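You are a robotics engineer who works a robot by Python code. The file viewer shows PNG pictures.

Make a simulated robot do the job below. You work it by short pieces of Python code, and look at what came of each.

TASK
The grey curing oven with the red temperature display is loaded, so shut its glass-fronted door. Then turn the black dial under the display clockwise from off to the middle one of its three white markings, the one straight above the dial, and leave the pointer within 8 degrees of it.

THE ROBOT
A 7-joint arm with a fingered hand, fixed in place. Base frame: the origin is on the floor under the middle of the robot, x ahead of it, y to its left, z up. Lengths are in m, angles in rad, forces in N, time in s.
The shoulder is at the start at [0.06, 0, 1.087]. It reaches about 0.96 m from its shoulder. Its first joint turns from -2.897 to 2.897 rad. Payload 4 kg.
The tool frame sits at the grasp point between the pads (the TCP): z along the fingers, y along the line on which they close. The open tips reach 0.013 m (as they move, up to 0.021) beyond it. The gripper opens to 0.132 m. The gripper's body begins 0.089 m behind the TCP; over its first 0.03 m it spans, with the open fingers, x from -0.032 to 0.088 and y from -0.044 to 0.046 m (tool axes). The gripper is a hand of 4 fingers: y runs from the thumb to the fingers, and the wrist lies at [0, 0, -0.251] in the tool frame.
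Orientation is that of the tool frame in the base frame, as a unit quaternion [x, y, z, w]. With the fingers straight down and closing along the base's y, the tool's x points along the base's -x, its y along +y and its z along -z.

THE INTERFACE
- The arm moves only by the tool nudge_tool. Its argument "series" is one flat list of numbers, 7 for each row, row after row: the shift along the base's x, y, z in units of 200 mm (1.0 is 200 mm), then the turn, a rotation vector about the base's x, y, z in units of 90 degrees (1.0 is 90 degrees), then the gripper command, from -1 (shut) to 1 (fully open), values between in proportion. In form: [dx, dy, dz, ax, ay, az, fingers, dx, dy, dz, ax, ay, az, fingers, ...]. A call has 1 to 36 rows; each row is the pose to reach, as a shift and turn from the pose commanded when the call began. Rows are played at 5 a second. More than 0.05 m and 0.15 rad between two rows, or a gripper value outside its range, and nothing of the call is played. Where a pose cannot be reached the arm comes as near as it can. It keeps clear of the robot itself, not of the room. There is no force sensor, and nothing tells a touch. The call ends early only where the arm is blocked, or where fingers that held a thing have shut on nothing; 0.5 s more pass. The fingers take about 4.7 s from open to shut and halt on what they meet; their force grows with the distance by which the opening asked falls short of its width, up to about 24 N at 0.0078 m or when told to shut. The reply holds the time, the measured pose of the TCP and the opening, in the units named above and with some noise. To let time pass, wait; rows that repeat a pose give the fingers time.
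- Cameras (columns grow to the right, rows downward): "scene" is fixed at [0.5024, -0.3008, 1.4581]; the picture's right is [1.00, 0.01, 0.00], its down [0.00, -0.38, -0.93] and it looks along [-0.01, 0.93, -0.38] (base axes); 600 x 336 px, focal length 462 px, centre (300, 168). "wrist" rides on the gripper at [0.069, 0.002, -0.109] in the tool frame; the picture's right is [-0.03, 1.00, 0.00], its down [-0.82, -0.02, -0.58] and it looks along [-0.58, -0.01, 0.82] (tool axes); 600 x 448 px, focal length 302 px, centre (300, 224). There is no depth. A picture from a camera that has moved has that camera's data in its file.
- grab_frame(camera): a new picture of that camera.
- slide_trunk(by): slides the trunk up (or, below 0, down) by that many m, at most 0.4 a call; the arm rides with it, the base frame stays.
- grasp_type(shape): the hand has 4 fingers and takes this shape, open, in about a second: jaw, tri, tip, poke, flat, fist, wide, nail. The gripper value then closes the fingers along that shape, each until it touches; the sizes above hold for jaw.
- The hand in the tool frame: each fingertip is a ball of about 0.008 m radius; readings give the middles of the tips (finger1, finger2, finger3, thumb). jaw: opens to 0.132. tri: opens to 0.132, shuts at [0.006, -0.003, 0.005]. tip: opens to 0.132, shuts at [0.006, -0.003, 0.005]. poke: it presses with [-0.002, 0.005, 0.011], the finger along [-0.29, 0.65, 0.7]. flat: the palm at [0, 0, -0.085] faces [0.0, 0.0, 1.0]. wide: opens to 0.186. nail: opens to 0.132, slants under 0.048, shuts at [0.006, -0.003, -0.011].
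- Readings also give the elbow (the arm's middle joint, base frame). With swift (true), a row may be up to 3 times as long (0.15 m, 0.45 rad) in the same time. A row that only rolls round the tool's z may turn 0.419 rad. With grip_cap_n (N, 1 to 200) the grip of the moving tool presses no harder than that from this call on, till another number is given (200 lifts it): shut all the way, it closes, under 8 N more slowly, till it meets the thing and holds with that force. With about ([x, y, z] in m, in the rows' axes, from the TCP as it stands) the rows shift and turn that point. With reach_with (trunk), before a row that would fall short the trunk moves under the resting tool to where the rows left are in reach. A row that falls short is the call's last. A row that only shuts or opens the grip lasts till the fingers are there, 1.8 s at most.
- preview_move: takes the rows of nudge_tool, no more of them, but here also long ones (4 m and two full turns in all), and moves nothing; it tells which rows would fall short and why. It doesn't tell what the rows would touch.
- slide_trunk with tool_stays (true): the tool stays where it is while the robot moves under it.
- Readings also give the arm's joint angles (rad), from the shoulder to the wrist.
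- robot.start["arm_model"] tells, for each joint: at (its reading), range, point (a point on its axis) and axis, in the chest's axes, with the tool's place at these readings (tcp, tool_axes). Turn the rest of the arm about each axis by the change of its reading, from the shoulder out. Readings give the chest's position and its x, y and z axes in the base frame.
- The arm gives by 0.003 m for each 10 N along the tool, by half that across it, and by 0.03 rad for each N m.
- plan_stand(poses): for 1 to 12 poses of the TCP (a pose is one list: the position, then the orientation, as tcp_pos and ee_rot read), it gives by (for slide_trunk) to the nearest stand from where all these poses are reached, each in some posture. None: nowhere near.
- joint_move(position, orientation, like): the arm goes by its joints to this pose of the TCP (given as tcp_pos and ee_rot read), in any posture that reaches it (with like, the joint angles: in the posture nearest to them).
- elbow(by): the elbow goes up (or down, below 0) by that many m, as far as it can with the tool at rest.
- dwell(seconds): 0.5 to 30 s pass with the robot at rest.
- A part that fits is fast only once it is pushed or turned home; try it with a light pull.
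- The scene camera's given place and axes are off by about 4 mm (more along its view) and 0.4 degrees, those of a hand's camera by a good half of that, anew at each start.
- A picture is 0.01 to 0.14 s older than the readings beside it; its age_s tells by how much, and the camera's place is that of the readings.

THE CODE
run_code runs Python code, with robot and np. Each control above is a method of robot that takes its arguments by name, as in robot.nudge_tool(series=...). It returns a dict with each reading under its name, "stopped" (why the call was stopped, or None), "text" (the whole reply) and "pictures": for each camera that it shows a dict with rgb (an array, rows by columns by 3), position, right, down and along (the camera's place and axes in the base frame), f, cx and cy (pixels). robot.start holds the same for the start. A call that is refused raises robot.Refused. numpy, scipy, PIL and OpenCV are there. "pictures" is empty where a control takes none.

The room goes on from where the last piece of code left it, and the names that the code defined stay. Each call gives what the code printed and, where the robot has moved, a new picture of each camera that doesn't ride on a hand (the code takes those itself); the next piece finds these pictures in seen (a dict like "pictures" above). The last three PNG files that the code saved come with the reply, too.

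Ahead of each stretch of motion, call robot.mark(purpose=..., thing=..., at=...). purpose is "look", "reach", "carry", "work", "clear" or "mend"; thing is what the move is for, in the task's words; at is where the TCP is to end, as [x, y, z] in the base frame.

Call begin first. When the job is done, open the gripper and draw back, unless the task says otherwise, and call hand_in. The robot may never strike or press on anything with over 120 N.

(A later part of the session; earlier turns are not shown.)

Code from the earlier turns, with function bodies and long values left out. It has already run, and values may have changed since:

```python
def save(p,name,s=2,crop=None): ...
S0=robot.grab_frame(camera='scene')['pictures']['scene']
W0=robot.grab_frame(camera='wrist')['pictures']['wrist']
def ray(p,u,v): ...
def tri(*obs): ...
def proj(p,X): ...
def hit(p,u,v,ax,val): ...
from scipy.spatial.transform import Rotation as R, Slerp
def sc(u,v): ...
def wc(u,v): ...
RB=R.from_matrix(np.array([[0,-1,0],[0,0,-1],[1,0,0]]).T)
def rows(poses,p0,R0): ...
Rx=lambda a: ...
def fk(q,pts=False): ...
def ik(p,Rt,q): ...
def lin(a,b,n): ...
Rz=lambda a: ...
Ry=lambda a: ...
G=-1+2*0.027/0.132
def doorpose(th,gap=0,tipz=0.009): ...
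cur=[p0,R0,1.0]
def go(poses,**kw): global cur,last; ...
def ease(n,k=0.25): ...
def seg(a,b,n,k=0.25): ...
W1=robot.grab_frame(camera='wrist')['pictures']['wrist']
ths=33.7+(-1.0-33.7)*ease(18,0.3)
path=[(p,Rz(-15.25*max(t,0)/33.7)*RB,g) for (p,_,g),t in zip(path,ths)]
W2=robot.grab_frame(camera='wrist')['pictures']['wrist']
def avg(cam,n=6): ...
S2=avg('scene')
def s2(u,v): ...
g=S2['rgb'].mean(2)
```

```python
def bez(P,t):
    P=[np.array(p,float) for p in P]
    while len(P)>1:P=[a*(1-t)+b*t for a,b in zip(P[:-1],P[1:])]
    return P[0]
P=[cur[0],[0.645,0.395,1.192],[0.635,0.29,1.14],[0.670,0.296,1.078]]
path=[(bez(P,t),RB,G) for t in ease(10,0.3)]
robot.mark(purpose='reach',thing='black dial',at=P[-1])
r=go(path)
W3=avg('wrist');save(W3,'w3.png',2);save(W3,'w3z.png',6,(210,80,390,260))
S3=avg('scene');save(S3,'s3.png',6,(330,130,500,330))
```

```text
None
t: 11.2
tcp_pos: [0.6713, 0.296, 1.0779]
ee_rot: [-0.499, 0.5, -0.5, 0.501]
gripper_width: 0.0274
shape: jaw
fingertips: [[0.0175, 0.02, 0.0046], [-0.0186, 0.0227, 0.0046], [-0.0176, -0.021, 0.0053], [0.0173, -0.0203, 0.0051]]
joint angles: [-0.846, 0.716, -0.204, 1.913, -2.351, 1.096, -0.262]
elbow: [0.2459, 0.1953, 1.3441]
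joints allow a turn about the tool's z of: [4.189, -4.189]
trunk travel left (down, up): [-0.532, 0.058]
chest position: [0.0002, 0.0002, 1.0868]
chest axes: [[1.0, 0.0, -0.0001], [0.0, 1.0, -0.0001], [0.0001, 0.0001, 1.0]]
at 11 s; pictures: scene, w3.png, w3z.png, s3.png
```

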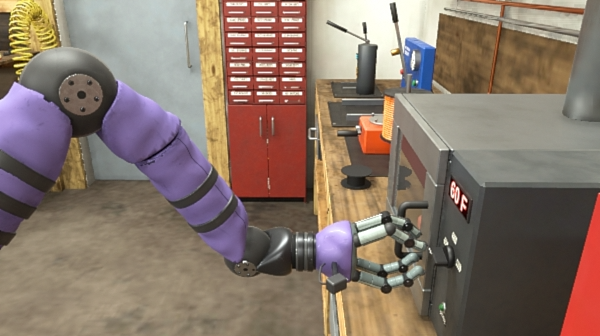

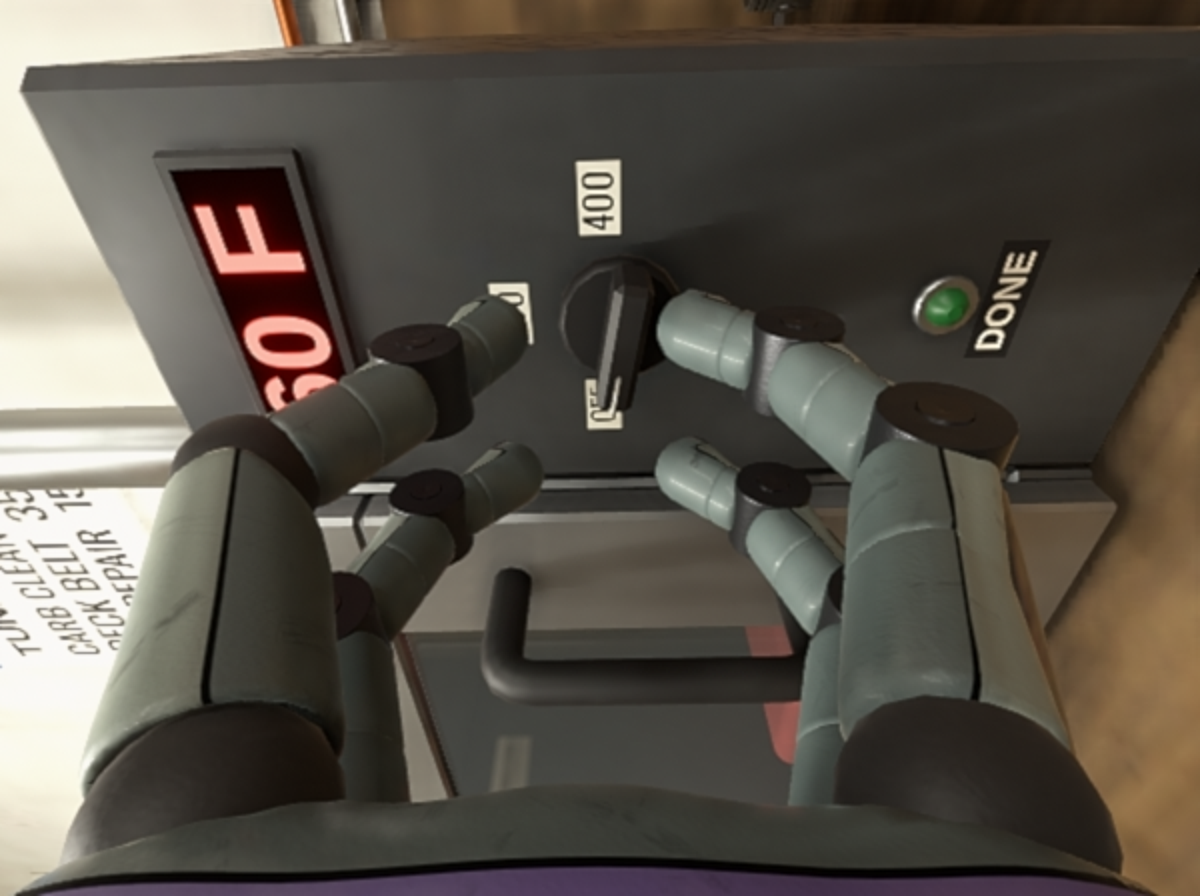

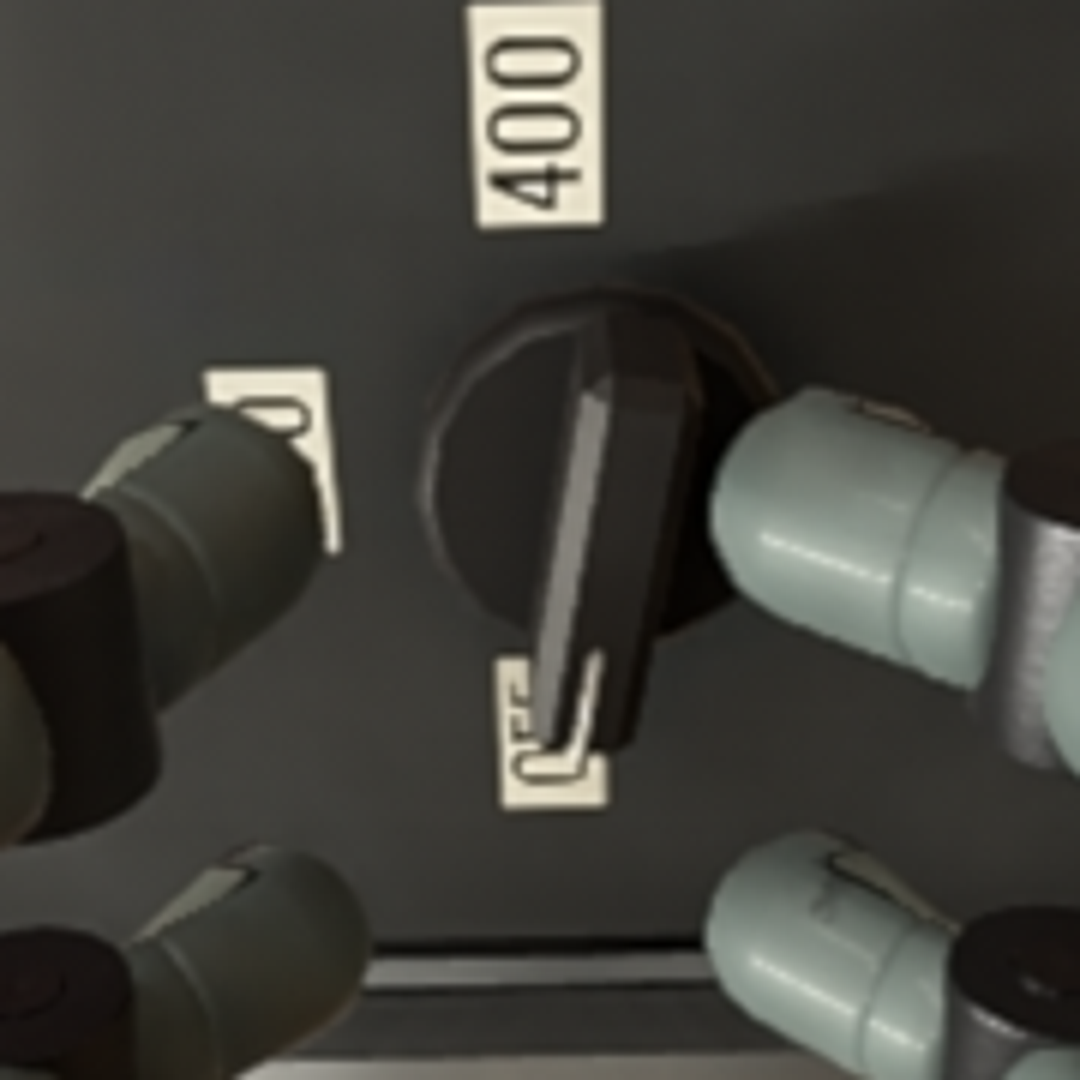

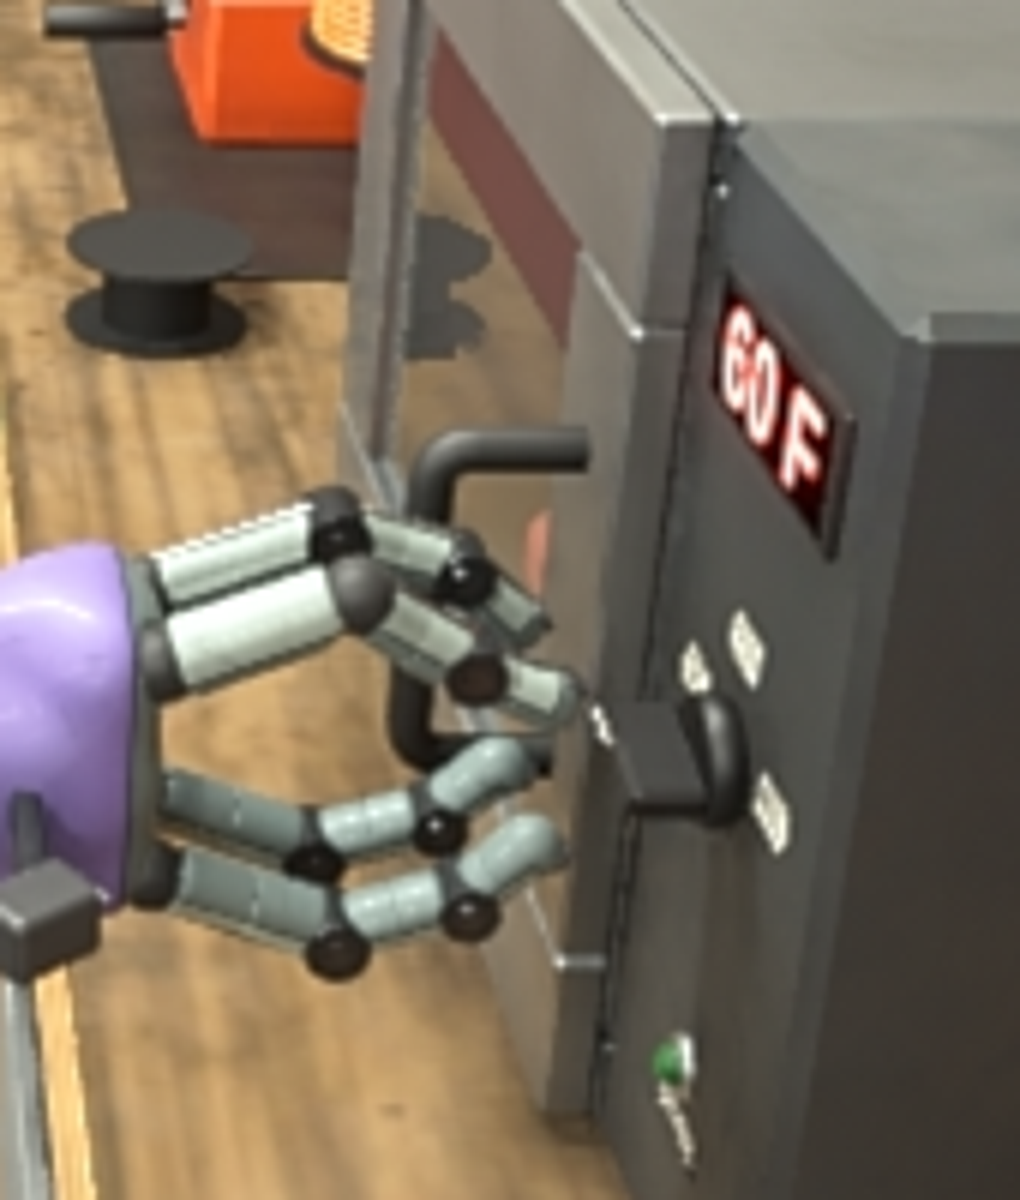

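```python
def w3(u,v):return (210+u/6,80+v/6)
def s3(u,v):return (330+u/6,130+v/6)
Rm=R.from_quat(last['ee_rot']);pm=np.array(last['tcp_pos'])
print(W3['position'],pm+Rm.apply([0.069,0.002,-0.109]))
for f in last['fingertips']:
    X=pm+Rm.apply(f);print(X,proj(W3,X)*2,(proj(S3,X)-[330,130])*6, 'r px2',2*0.008*W3['f']/((X-W3['position'])@W3['along']))
print('400',*tri((W3,*w3(538,117)),(S3,*s3(771,814))),*tri((W3,*w3(538,117)),(W0,*wc(230,936))))
print('off',*tri((W3,*w3(553,735)),(S3,*s3(696,672))),*tri((W3,*w3(553,735)),(W0,*wc(437,932))))
print('offedge',*tri((W3,*w3(555,808)),(W2,1161/2,25/2)))
print('ptr inner',*tri((W3,*w3(596,652)),(S3,*s3(608,742))))
print('blade near front',*tri((W3,*w3(645,385)),(S3,*s3(630,810))))
for X in (0.724,0.727):
  print(X,[hit(W3,*w3(*uv),0,X) for uv in [(538,117),(553,735),(541,226),(550,657),(265,370),(275,553)]])
for X in (0.716,0.72):
  print('base',X,[hit(W3,*w3(*uv),0,X) for uv in [(420,490),(610,288)]])
for X in (0.695,0.698,0.701):
  a=hit(W3,*w3(645,383),0,X);b=hit(W3,*w3(582,748),0,X);print(X,a,b,(a+b)/2,np.linalg.norm(a-b),np.degrees(np.arctan2(b[2]-a[2],b[1]-a[1])))
  print(' thick',hit(W3,*w3(575,400),0,X+.002)-hit(W3,*w3(703,400),0,X+.002))
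gm=dict(W3);gm['rgb']=255*(W3['rgb']/255)**0.5;save(gm,'w3g.png',10,(260,115,360,225))
gm=dict(S3);gm['rgb']=255*(S3['rgb']/255)**0.6;save(gm,'s3g.png',16,(405,225,470,285))
```

```text
[0.5623 0.2266 1.0741] [0.5623 0.227  1.0755]
[0.6759 0.2785 1.0579] [687.7926 331.656 ] [538.6726 845.277 ] r px2 39.43964039048046
[0.6759 0.3146 1.0552] [690.1282 472.4643] [505.4346 772.8504] r px2 33.711411863255556
[0.6766 0.3136 1.0989] [506.3184 470.912 ] [524.8512 628.5762] r px2 33.569395617380465
[0.6764 0.2787 1.0982] [490.1643 336.01  ] [556.5535 704.9057] r px2 39.0922642177191
400 [0.7268 0.2646 1.0761] [0.0006, 0.0006] [0.7273 0.2638 1.0758] [0.0006, 0.0006]
off [0.7271 0.3275 1.0766] [0.0013, 0.0013] [0.7272 0.3264 1.0758] [0.0002, 0.0002]
offedge [0.7327 0.3393 1.0758] [0.0002, 0.0002]
ptr inner [0.6977 0.3013 1.0723] [0.0009, 0.0009]
blade near front [0.6973 0.2777 1.0681] [0.0007, 0.0007]
0.724 [array([0.724 , 0.2636, 1.0755]), array([0.724 , 0.3246, 1.0756]), array([0.724 , 0.2726, 1.0755]), array([0.724 , 0.3154, 1.0757]), array([0.724 , 0.2849, 1.1012]), array([0.724 , 0.3032, 1.1023])]
0.727 [array([0.727 , 0.2642, 1.0756]), array([0.727 , 0.3264, 1.0757]), array([0.727 , 0.2735, 1.0756]), array([0.727 , 0.317 , 1.0758]), array([0.727 , 0.286 , 1.1017]), array([0.727 , 0.3046, 1.1028])]
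base 0.716 [array([0.716 , 0.2935, 1.087 ]), array([0.716 , 0.2756, 1.0697])]
base 0.72 [array([0.72  , 0.2953, 1.0874]), array([0.72  , 0.2769, 1.0696])]
0.695 [0.695  0.2762 1.0677] [0.695  0.3084 1.0729] [0.695  0.2923 1.0703] 0.03261218169521341 9.13859823986265
 thick [ 0.     -0.0003  0.0099]
0.698 [0.698  0.2773 1.0676] [0.698  0.3102 1.0729] [0.698  0.2938 1.0702] 0.0333494578450675 9.138598239862814
 thick [ 0.     -0.0003  0.0101]
0.701 [0.701  0.2784 1.0674] [0.701  0.3121 1.0728] [0.701  0.2953 1.0701] 0.034086733994921646 9.138598239862956
 thick [ 0.     -0.0003  0.0103]
at 11 s; pictures: w3g.png, s3g.png
```

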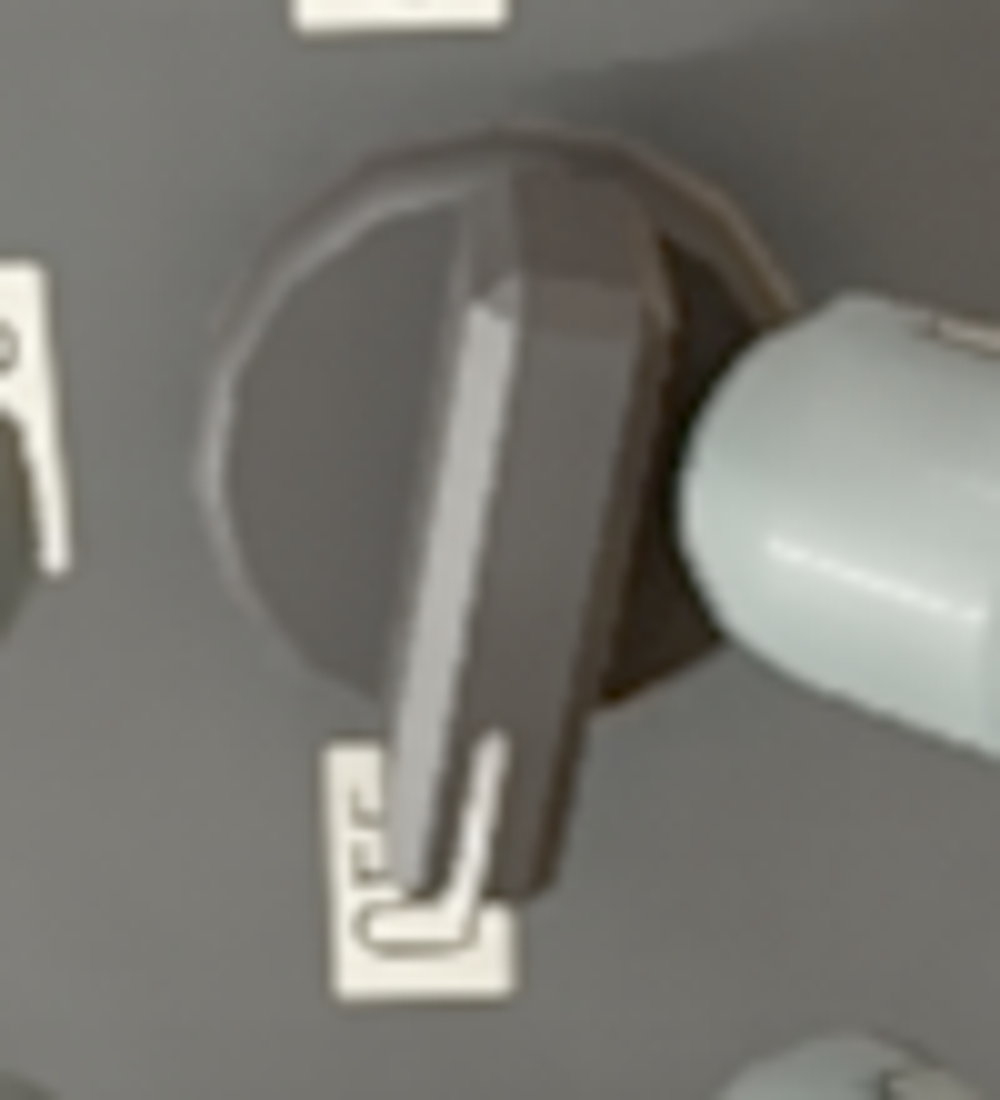

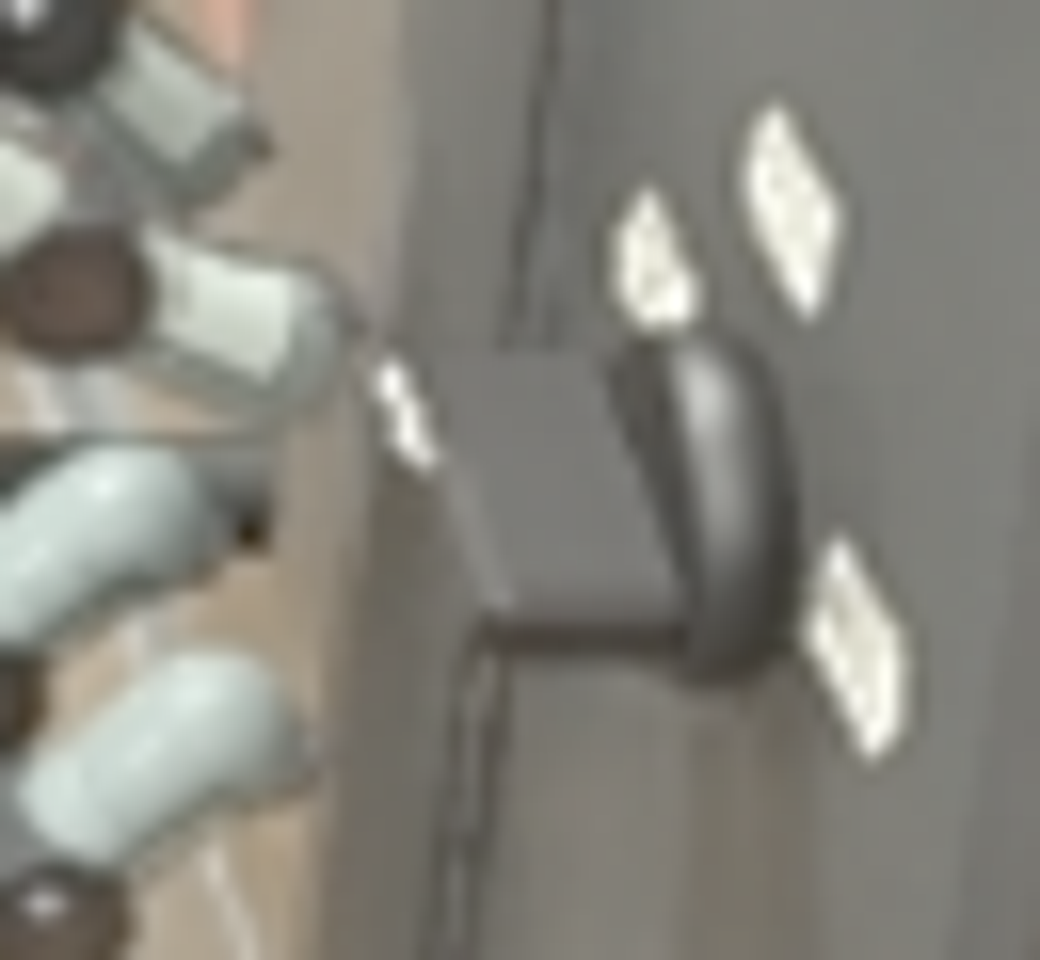

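```python
D=np.array([0.7008,0.2953,1.0708])
grasp=(D,Rx(9.5)*RB,G)
path=seg(cur,grasp,5,0.3)+[(D,grasp[1],-1.0)]
robot.mark(purpose='reach',thing='black dial',at=[float(x) for x in D])
r=go(path,grip_cap_n=12)
W4=avg('wrist');gm=dict(W4);gm['rgb']=255*(W4['rgb']/255)**0.65;save(gm,'w4z.png',5,(190,80,410,290))
S4=avg('scene');save(S4,'s4.png',8,(380,190,490,310))
```

```text
None
t: 14.7
tcp_pos: [0.7024, 0.2963, 1.0707]
ee_rot: [-0.455, 0.541, -0.458, 0.539]
gripper_width: 0.0058
shape: jaw
fingertips: [[0.0178, 0.0112, 0.0056], [-0.0183, 0.0108, 0.0048], [-0.0183, -0.0098, 0.0051], [0.0176, -0.0099, 0.0044]]
joint angles: [-0.78, 0.766, -0.175, 1.817, -2.374, 1.063, -0.12]
elbow: [0.2662, 0.1929, 1.3268]
joints allow a turn about the tool's z of: [3.84, -4.363]
trunk travel left (down, up): [-0.532, 0.058]
chest position: [0.0005, 0.0003, 1.0867]
chest axes: [[1.0, 0.0, -0.0004], [0.0, 1.0, -0.0002], [0.0004, 0.0002, 1.0]]
at 15 s; pictures: scene, w4z.png, s4.png
```

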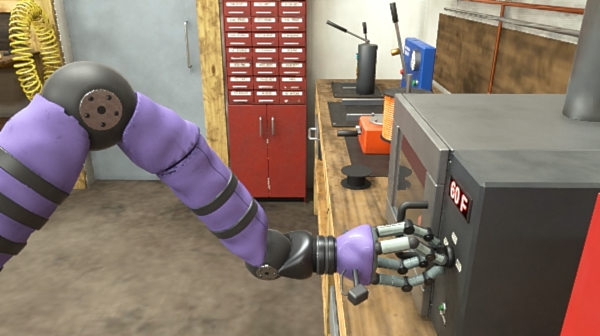

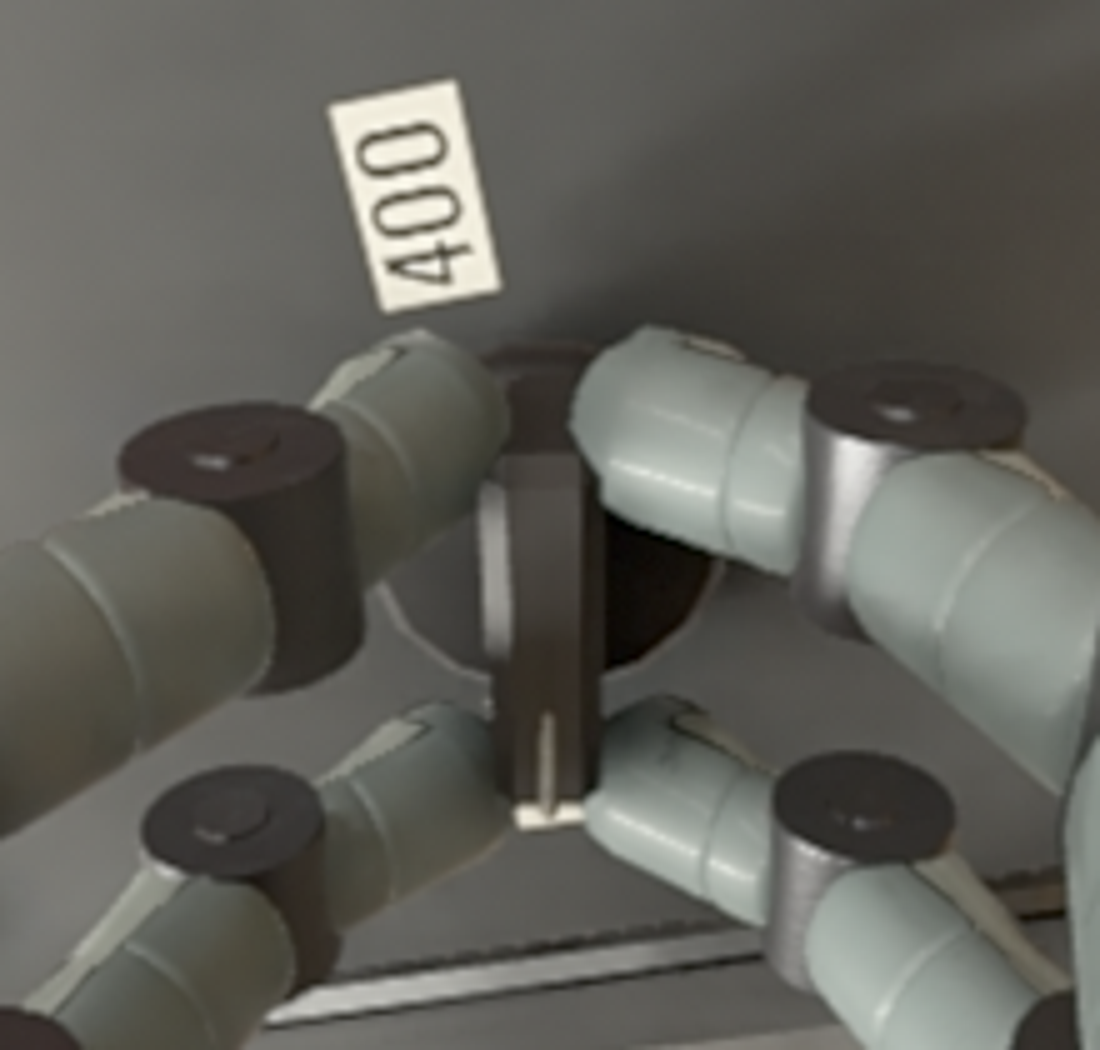

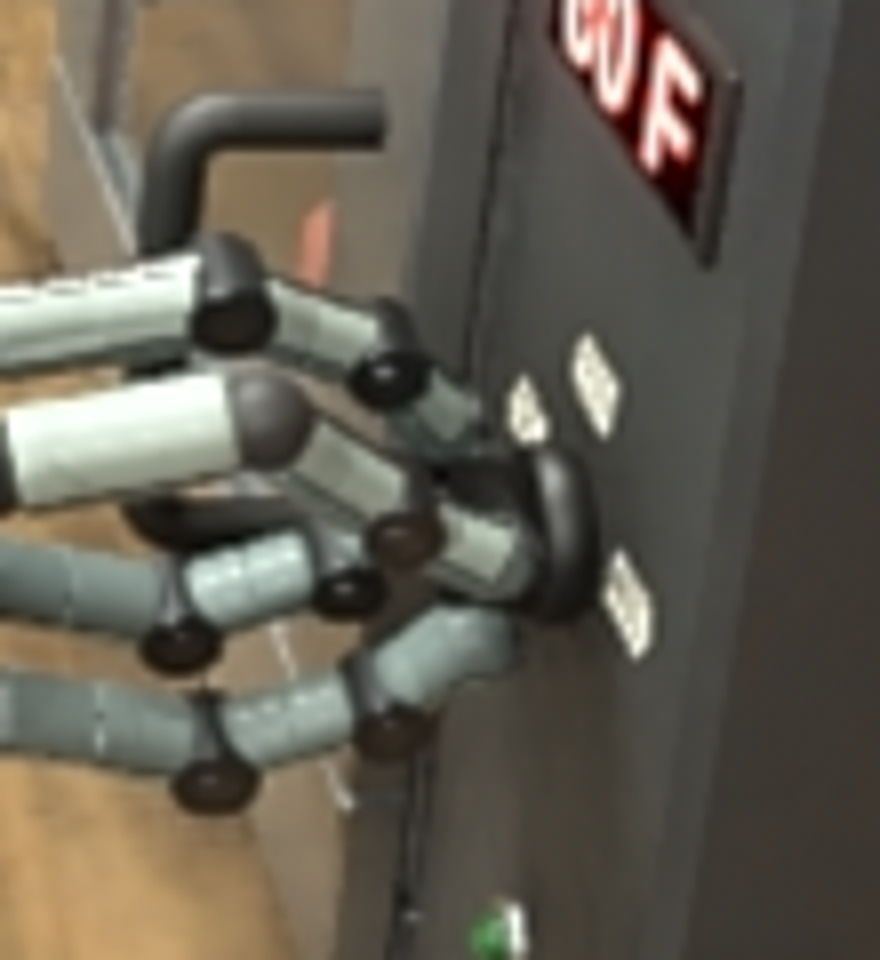

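```python
path=seg(cur,(D,Rx(90)*RB,-1.0),13,0.22)
print(robot.preview_move(series=rows(path,cur[0],cur[1]))['text'])
robot.mark(purpose='work',thing='black dial',at=[float(x) for x in D])
r=go(path)
W5=avg('wrist');gm=dict(W5);gm['rgb']=255*(W5['rgb']/255)**0.65;save(gm,'w5z.png',5,(190,80,410,290));save(W5,'w5.png',2)
S5=avg('scene');save(S5,'s5.png',8,(380,170,490,310))
```

```text
every row is in reach
fingertips at the last pose, as now bent (base frame): [[0.706, 0.306, 1.053], [0.706, 0.306, 1.089], [0.706, 0.285, 1.089], [0.706, 0.285, 1.053]]
None
t: 17.8
tcp_pos: [0.7026, 0.2939, 1.0711]
ee_rot: [0.0, 0.706, 0.002, 0.708]
gripper_width: 0.0054
shape: jaw
fingertips: [[0.0178, 0.0112, 0.0056], [-0.0183, 0.0108, 0.0048], [-0.0183, -0.0098, 0.0051], [0.019, -0.0101, 0.0052]]
joint angles: [-0.522, 0.763, 0.164, 1.824, -2.452, 1.194, 1.138]
elbow: [0.302, 0.1457, 1.3287]
joints allow a turn about the tool's z of: [2.443, -5.76]
trunk travel left (down, up): [-0.532, 0.058]
chest position: [0.0005, 0.0002, 1.0868]
chest axes: [[1.0, 0.0, -0.0004], [0.0, 1.0, 0.0], [0.0004, 0.0, 1.0]]
at 18 s; pictures: scene, w5z.png, w5.png, s5.png
```

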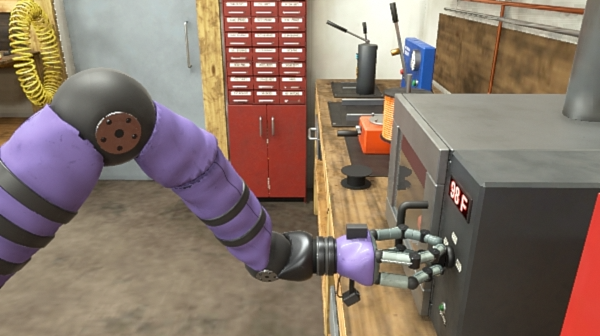

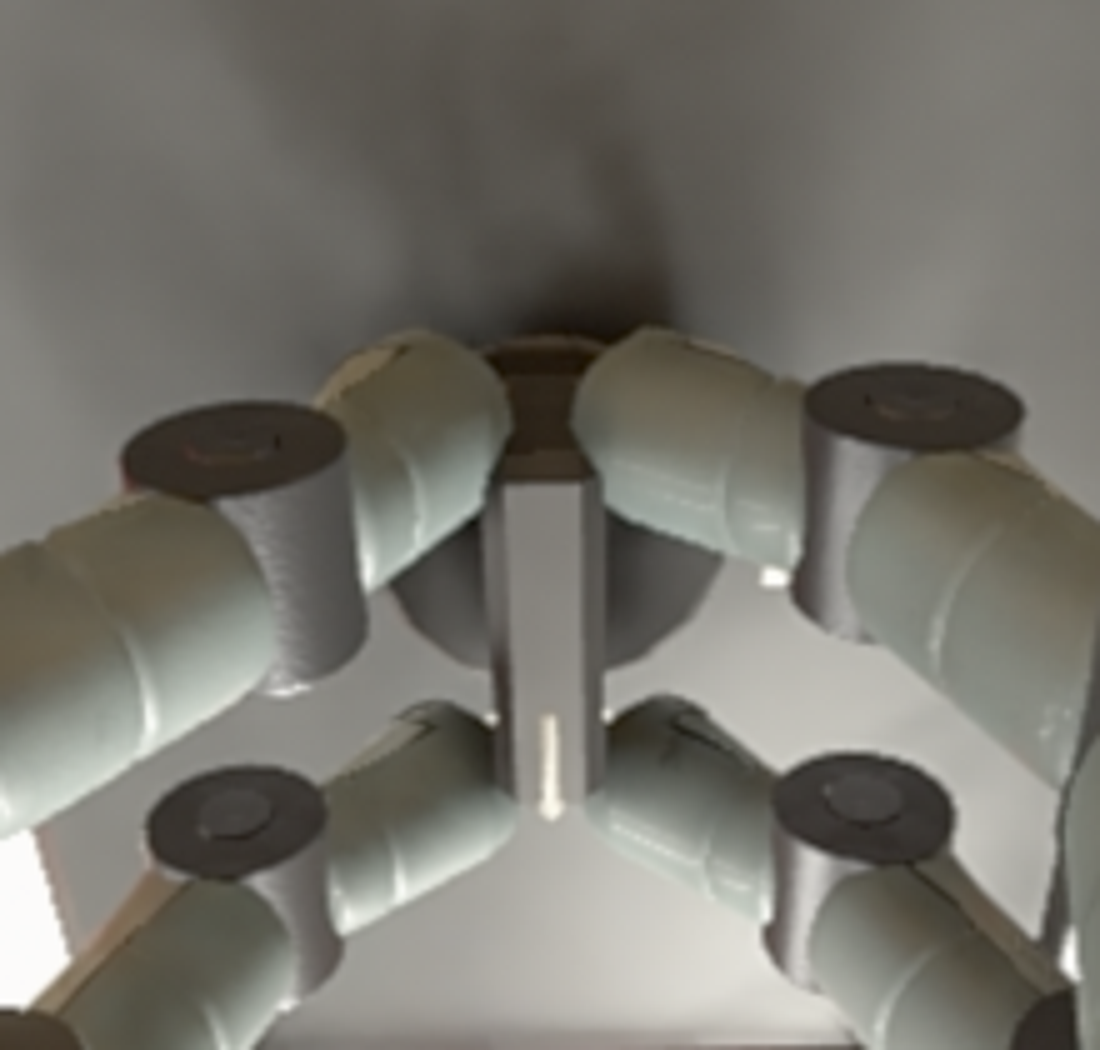

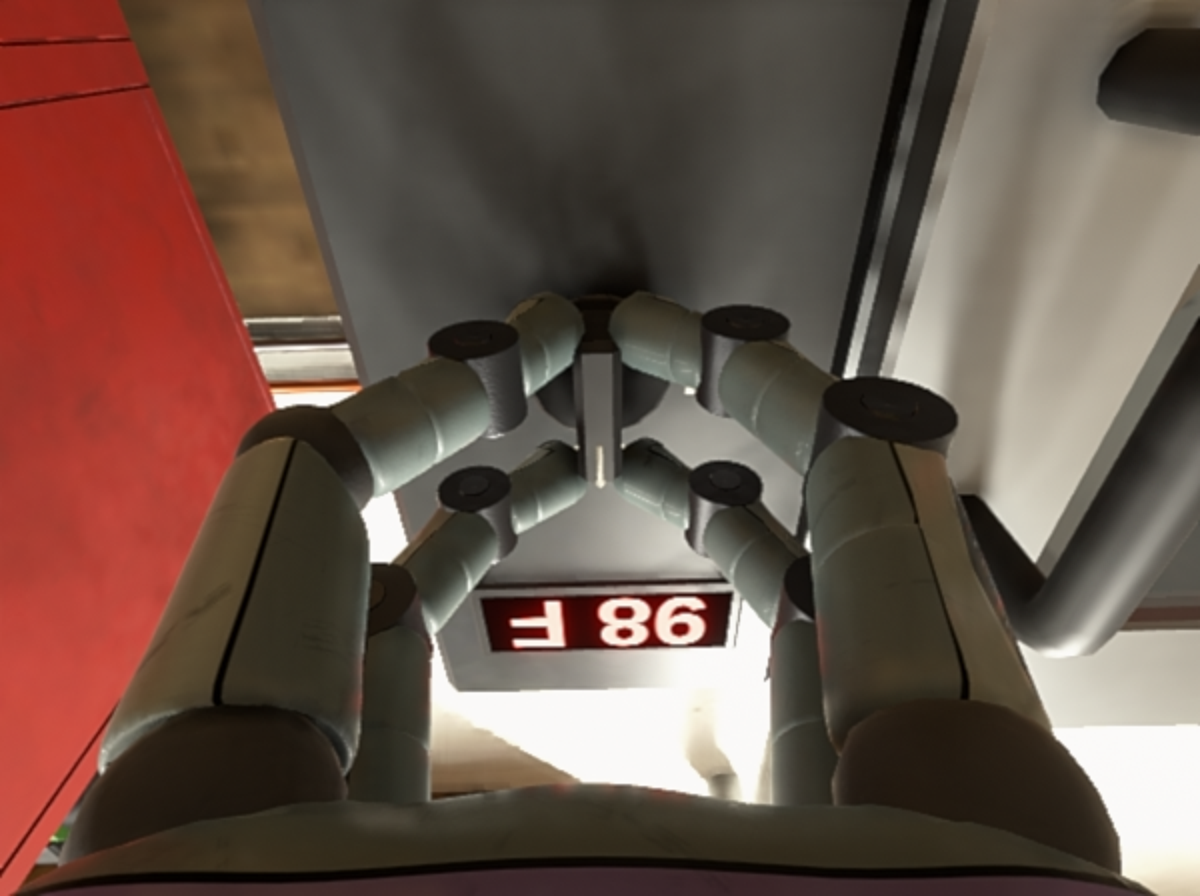

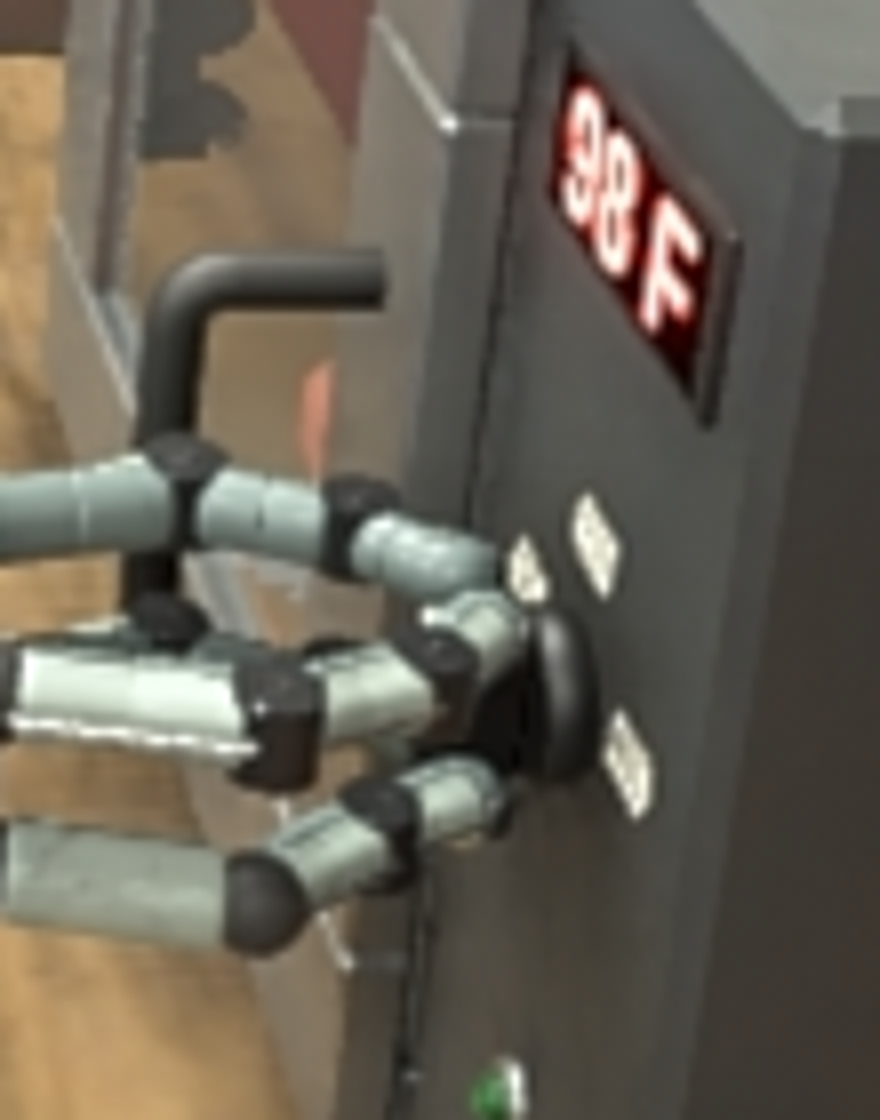

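```python
a=hit(W5,190+543/5,80+485/5,0,.698);b=hit(W5,190+552/5,80+810/5,0,.698)
print('angle from vertical',np.degrees(np.arctan2(b[1]-a[1],b[2]-a[2])))
Rf=cur[1];E=np.array([0.57,0.2953,1.085])
rel=(D,Rf,-0.55)
path=[rel]+seg(rel,(E,Rf,1.0),12,0.25)
robot.mark(purpose='clear',thing='black dial',at=[float(x) for x in E])
r=go(path)
W6=avg('wrist');gm=dict(W6);gm['rgb']=255*(W6['rgb']/255)**0.7;save(gm,'w6z.png',7,(225,30,375,180));save(W6,'w6.png',2)
S6=avg('scene');save(S6,'s6.png',5,(330,80,530,336))
```

```text
angle from vertical -0.41454559658756884
None
t: 22.0
tcp_pos: [0.5707, 0.2935, 1.0851]
ee_rot: [0.0, 0.705, 0.002, 0.709]
gripper_width: 0.124
shape: jaw
fingertips: [[0.0169, 0.0728, 0.0061], [-0.0186, 0.0739, 0.0049], [-0.0186, -0.0726, 0.0048], [0.0187, -0.0729, 0.0049]]
joint angles: [-0.642, 0.59, 0.246, 2.182, -2.297, 1.419, 1.197]
elbow: [0.2419, 0.1513, 1.3738]
joints allow a turn about the tool's z of: [2.618, -5.76]
trunk travel left (down, up): [-0.532, 0.058]
chest position: [0.0003, 0.0002, 1.0868]
chest axes: [[1.0, 0.0, -0.0002], [0.0, 1.0, -0.0001], [0.0002, 0.0001, 1.0]]
at 22 s; pictures: scene, w6z.png, w6.png, s6.png
```

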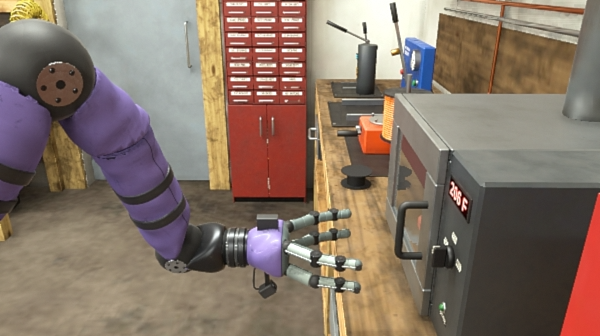

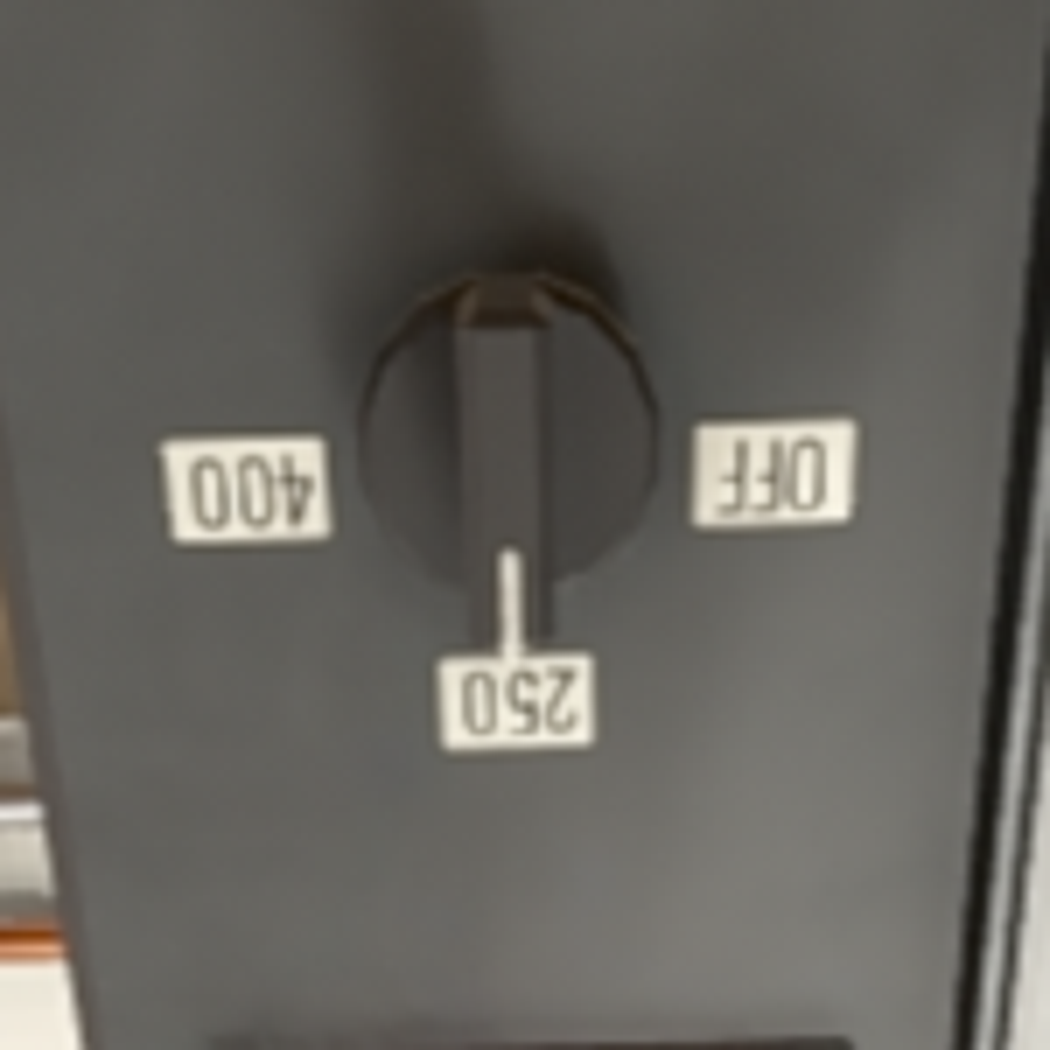

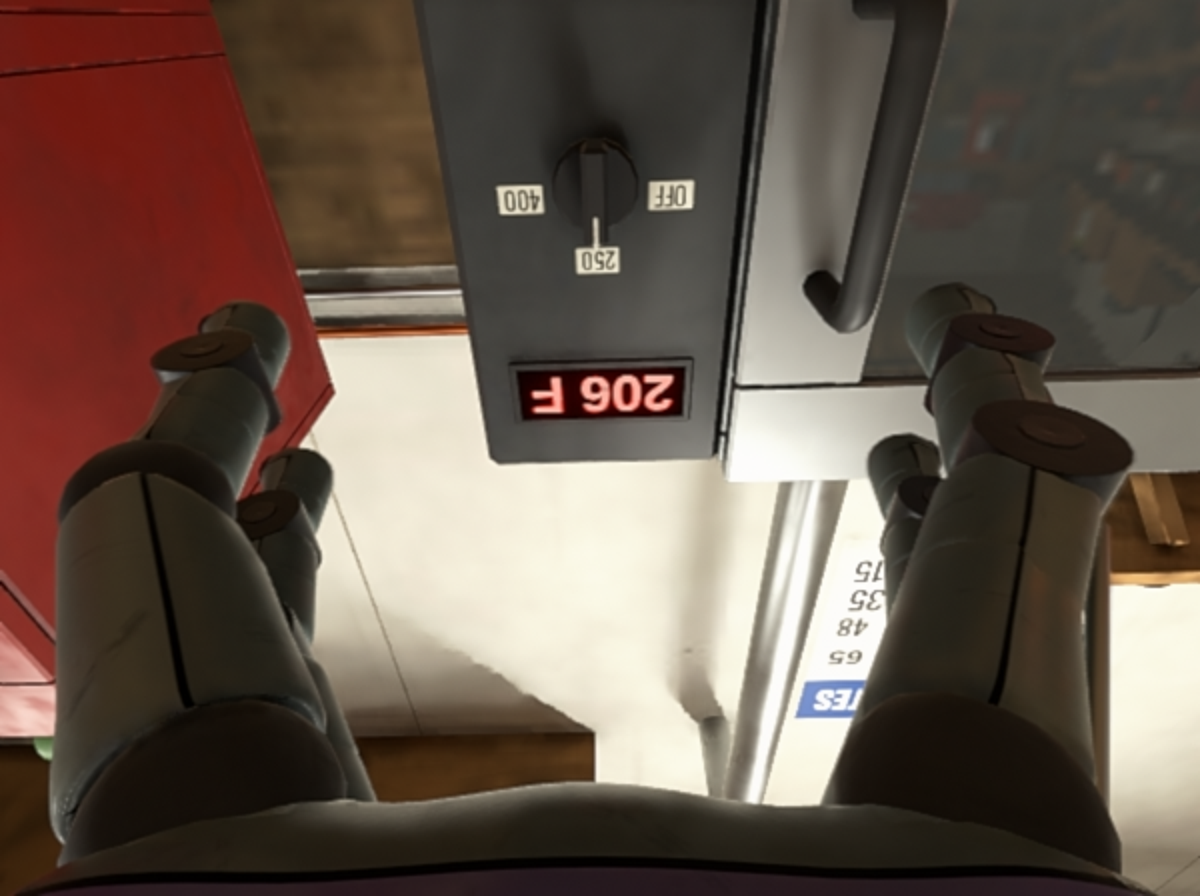

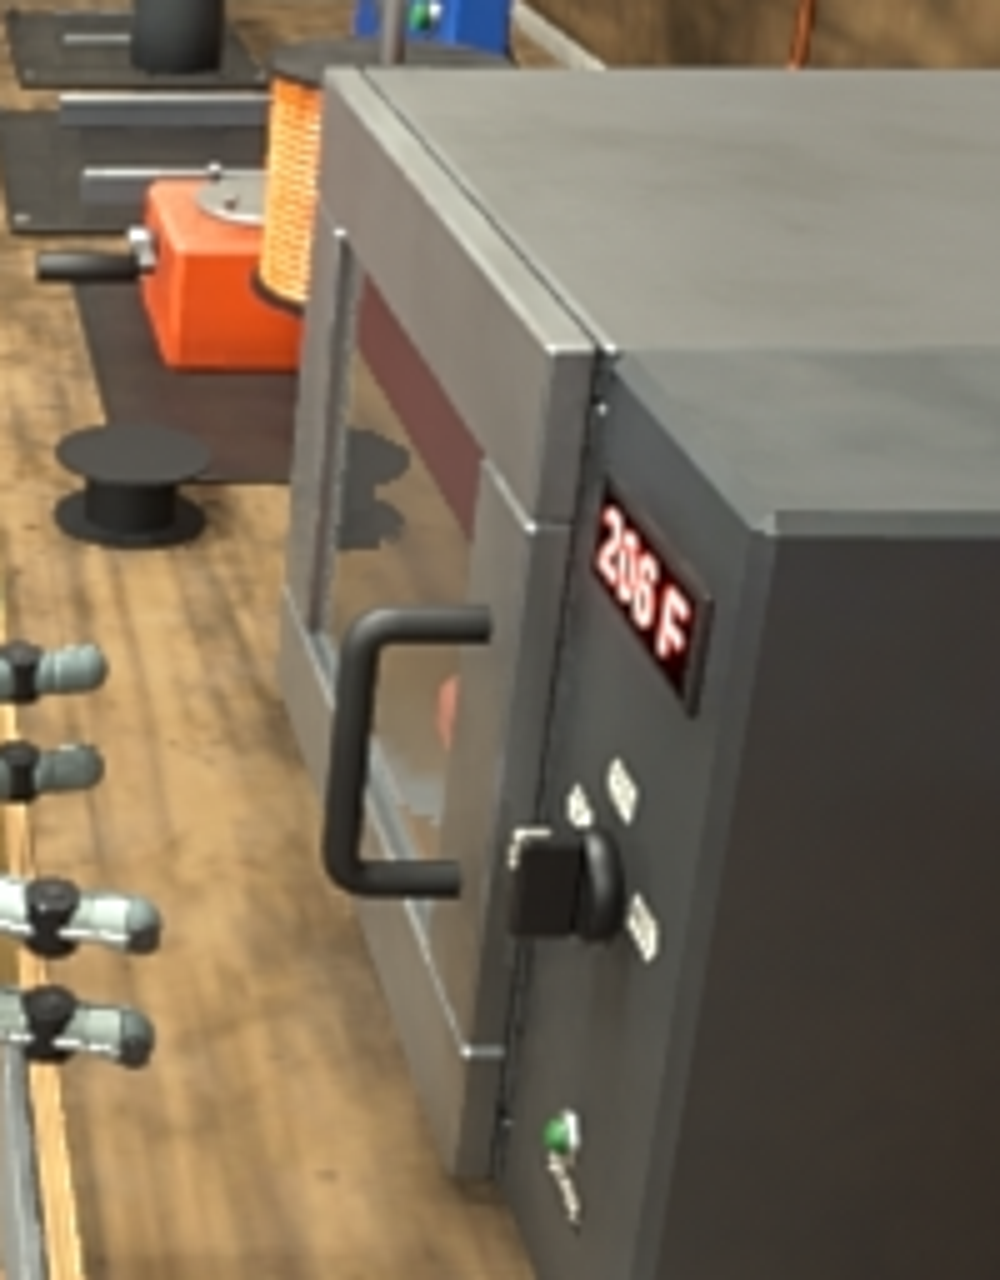

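Request:
hand_in()

```text
Handed in.
```

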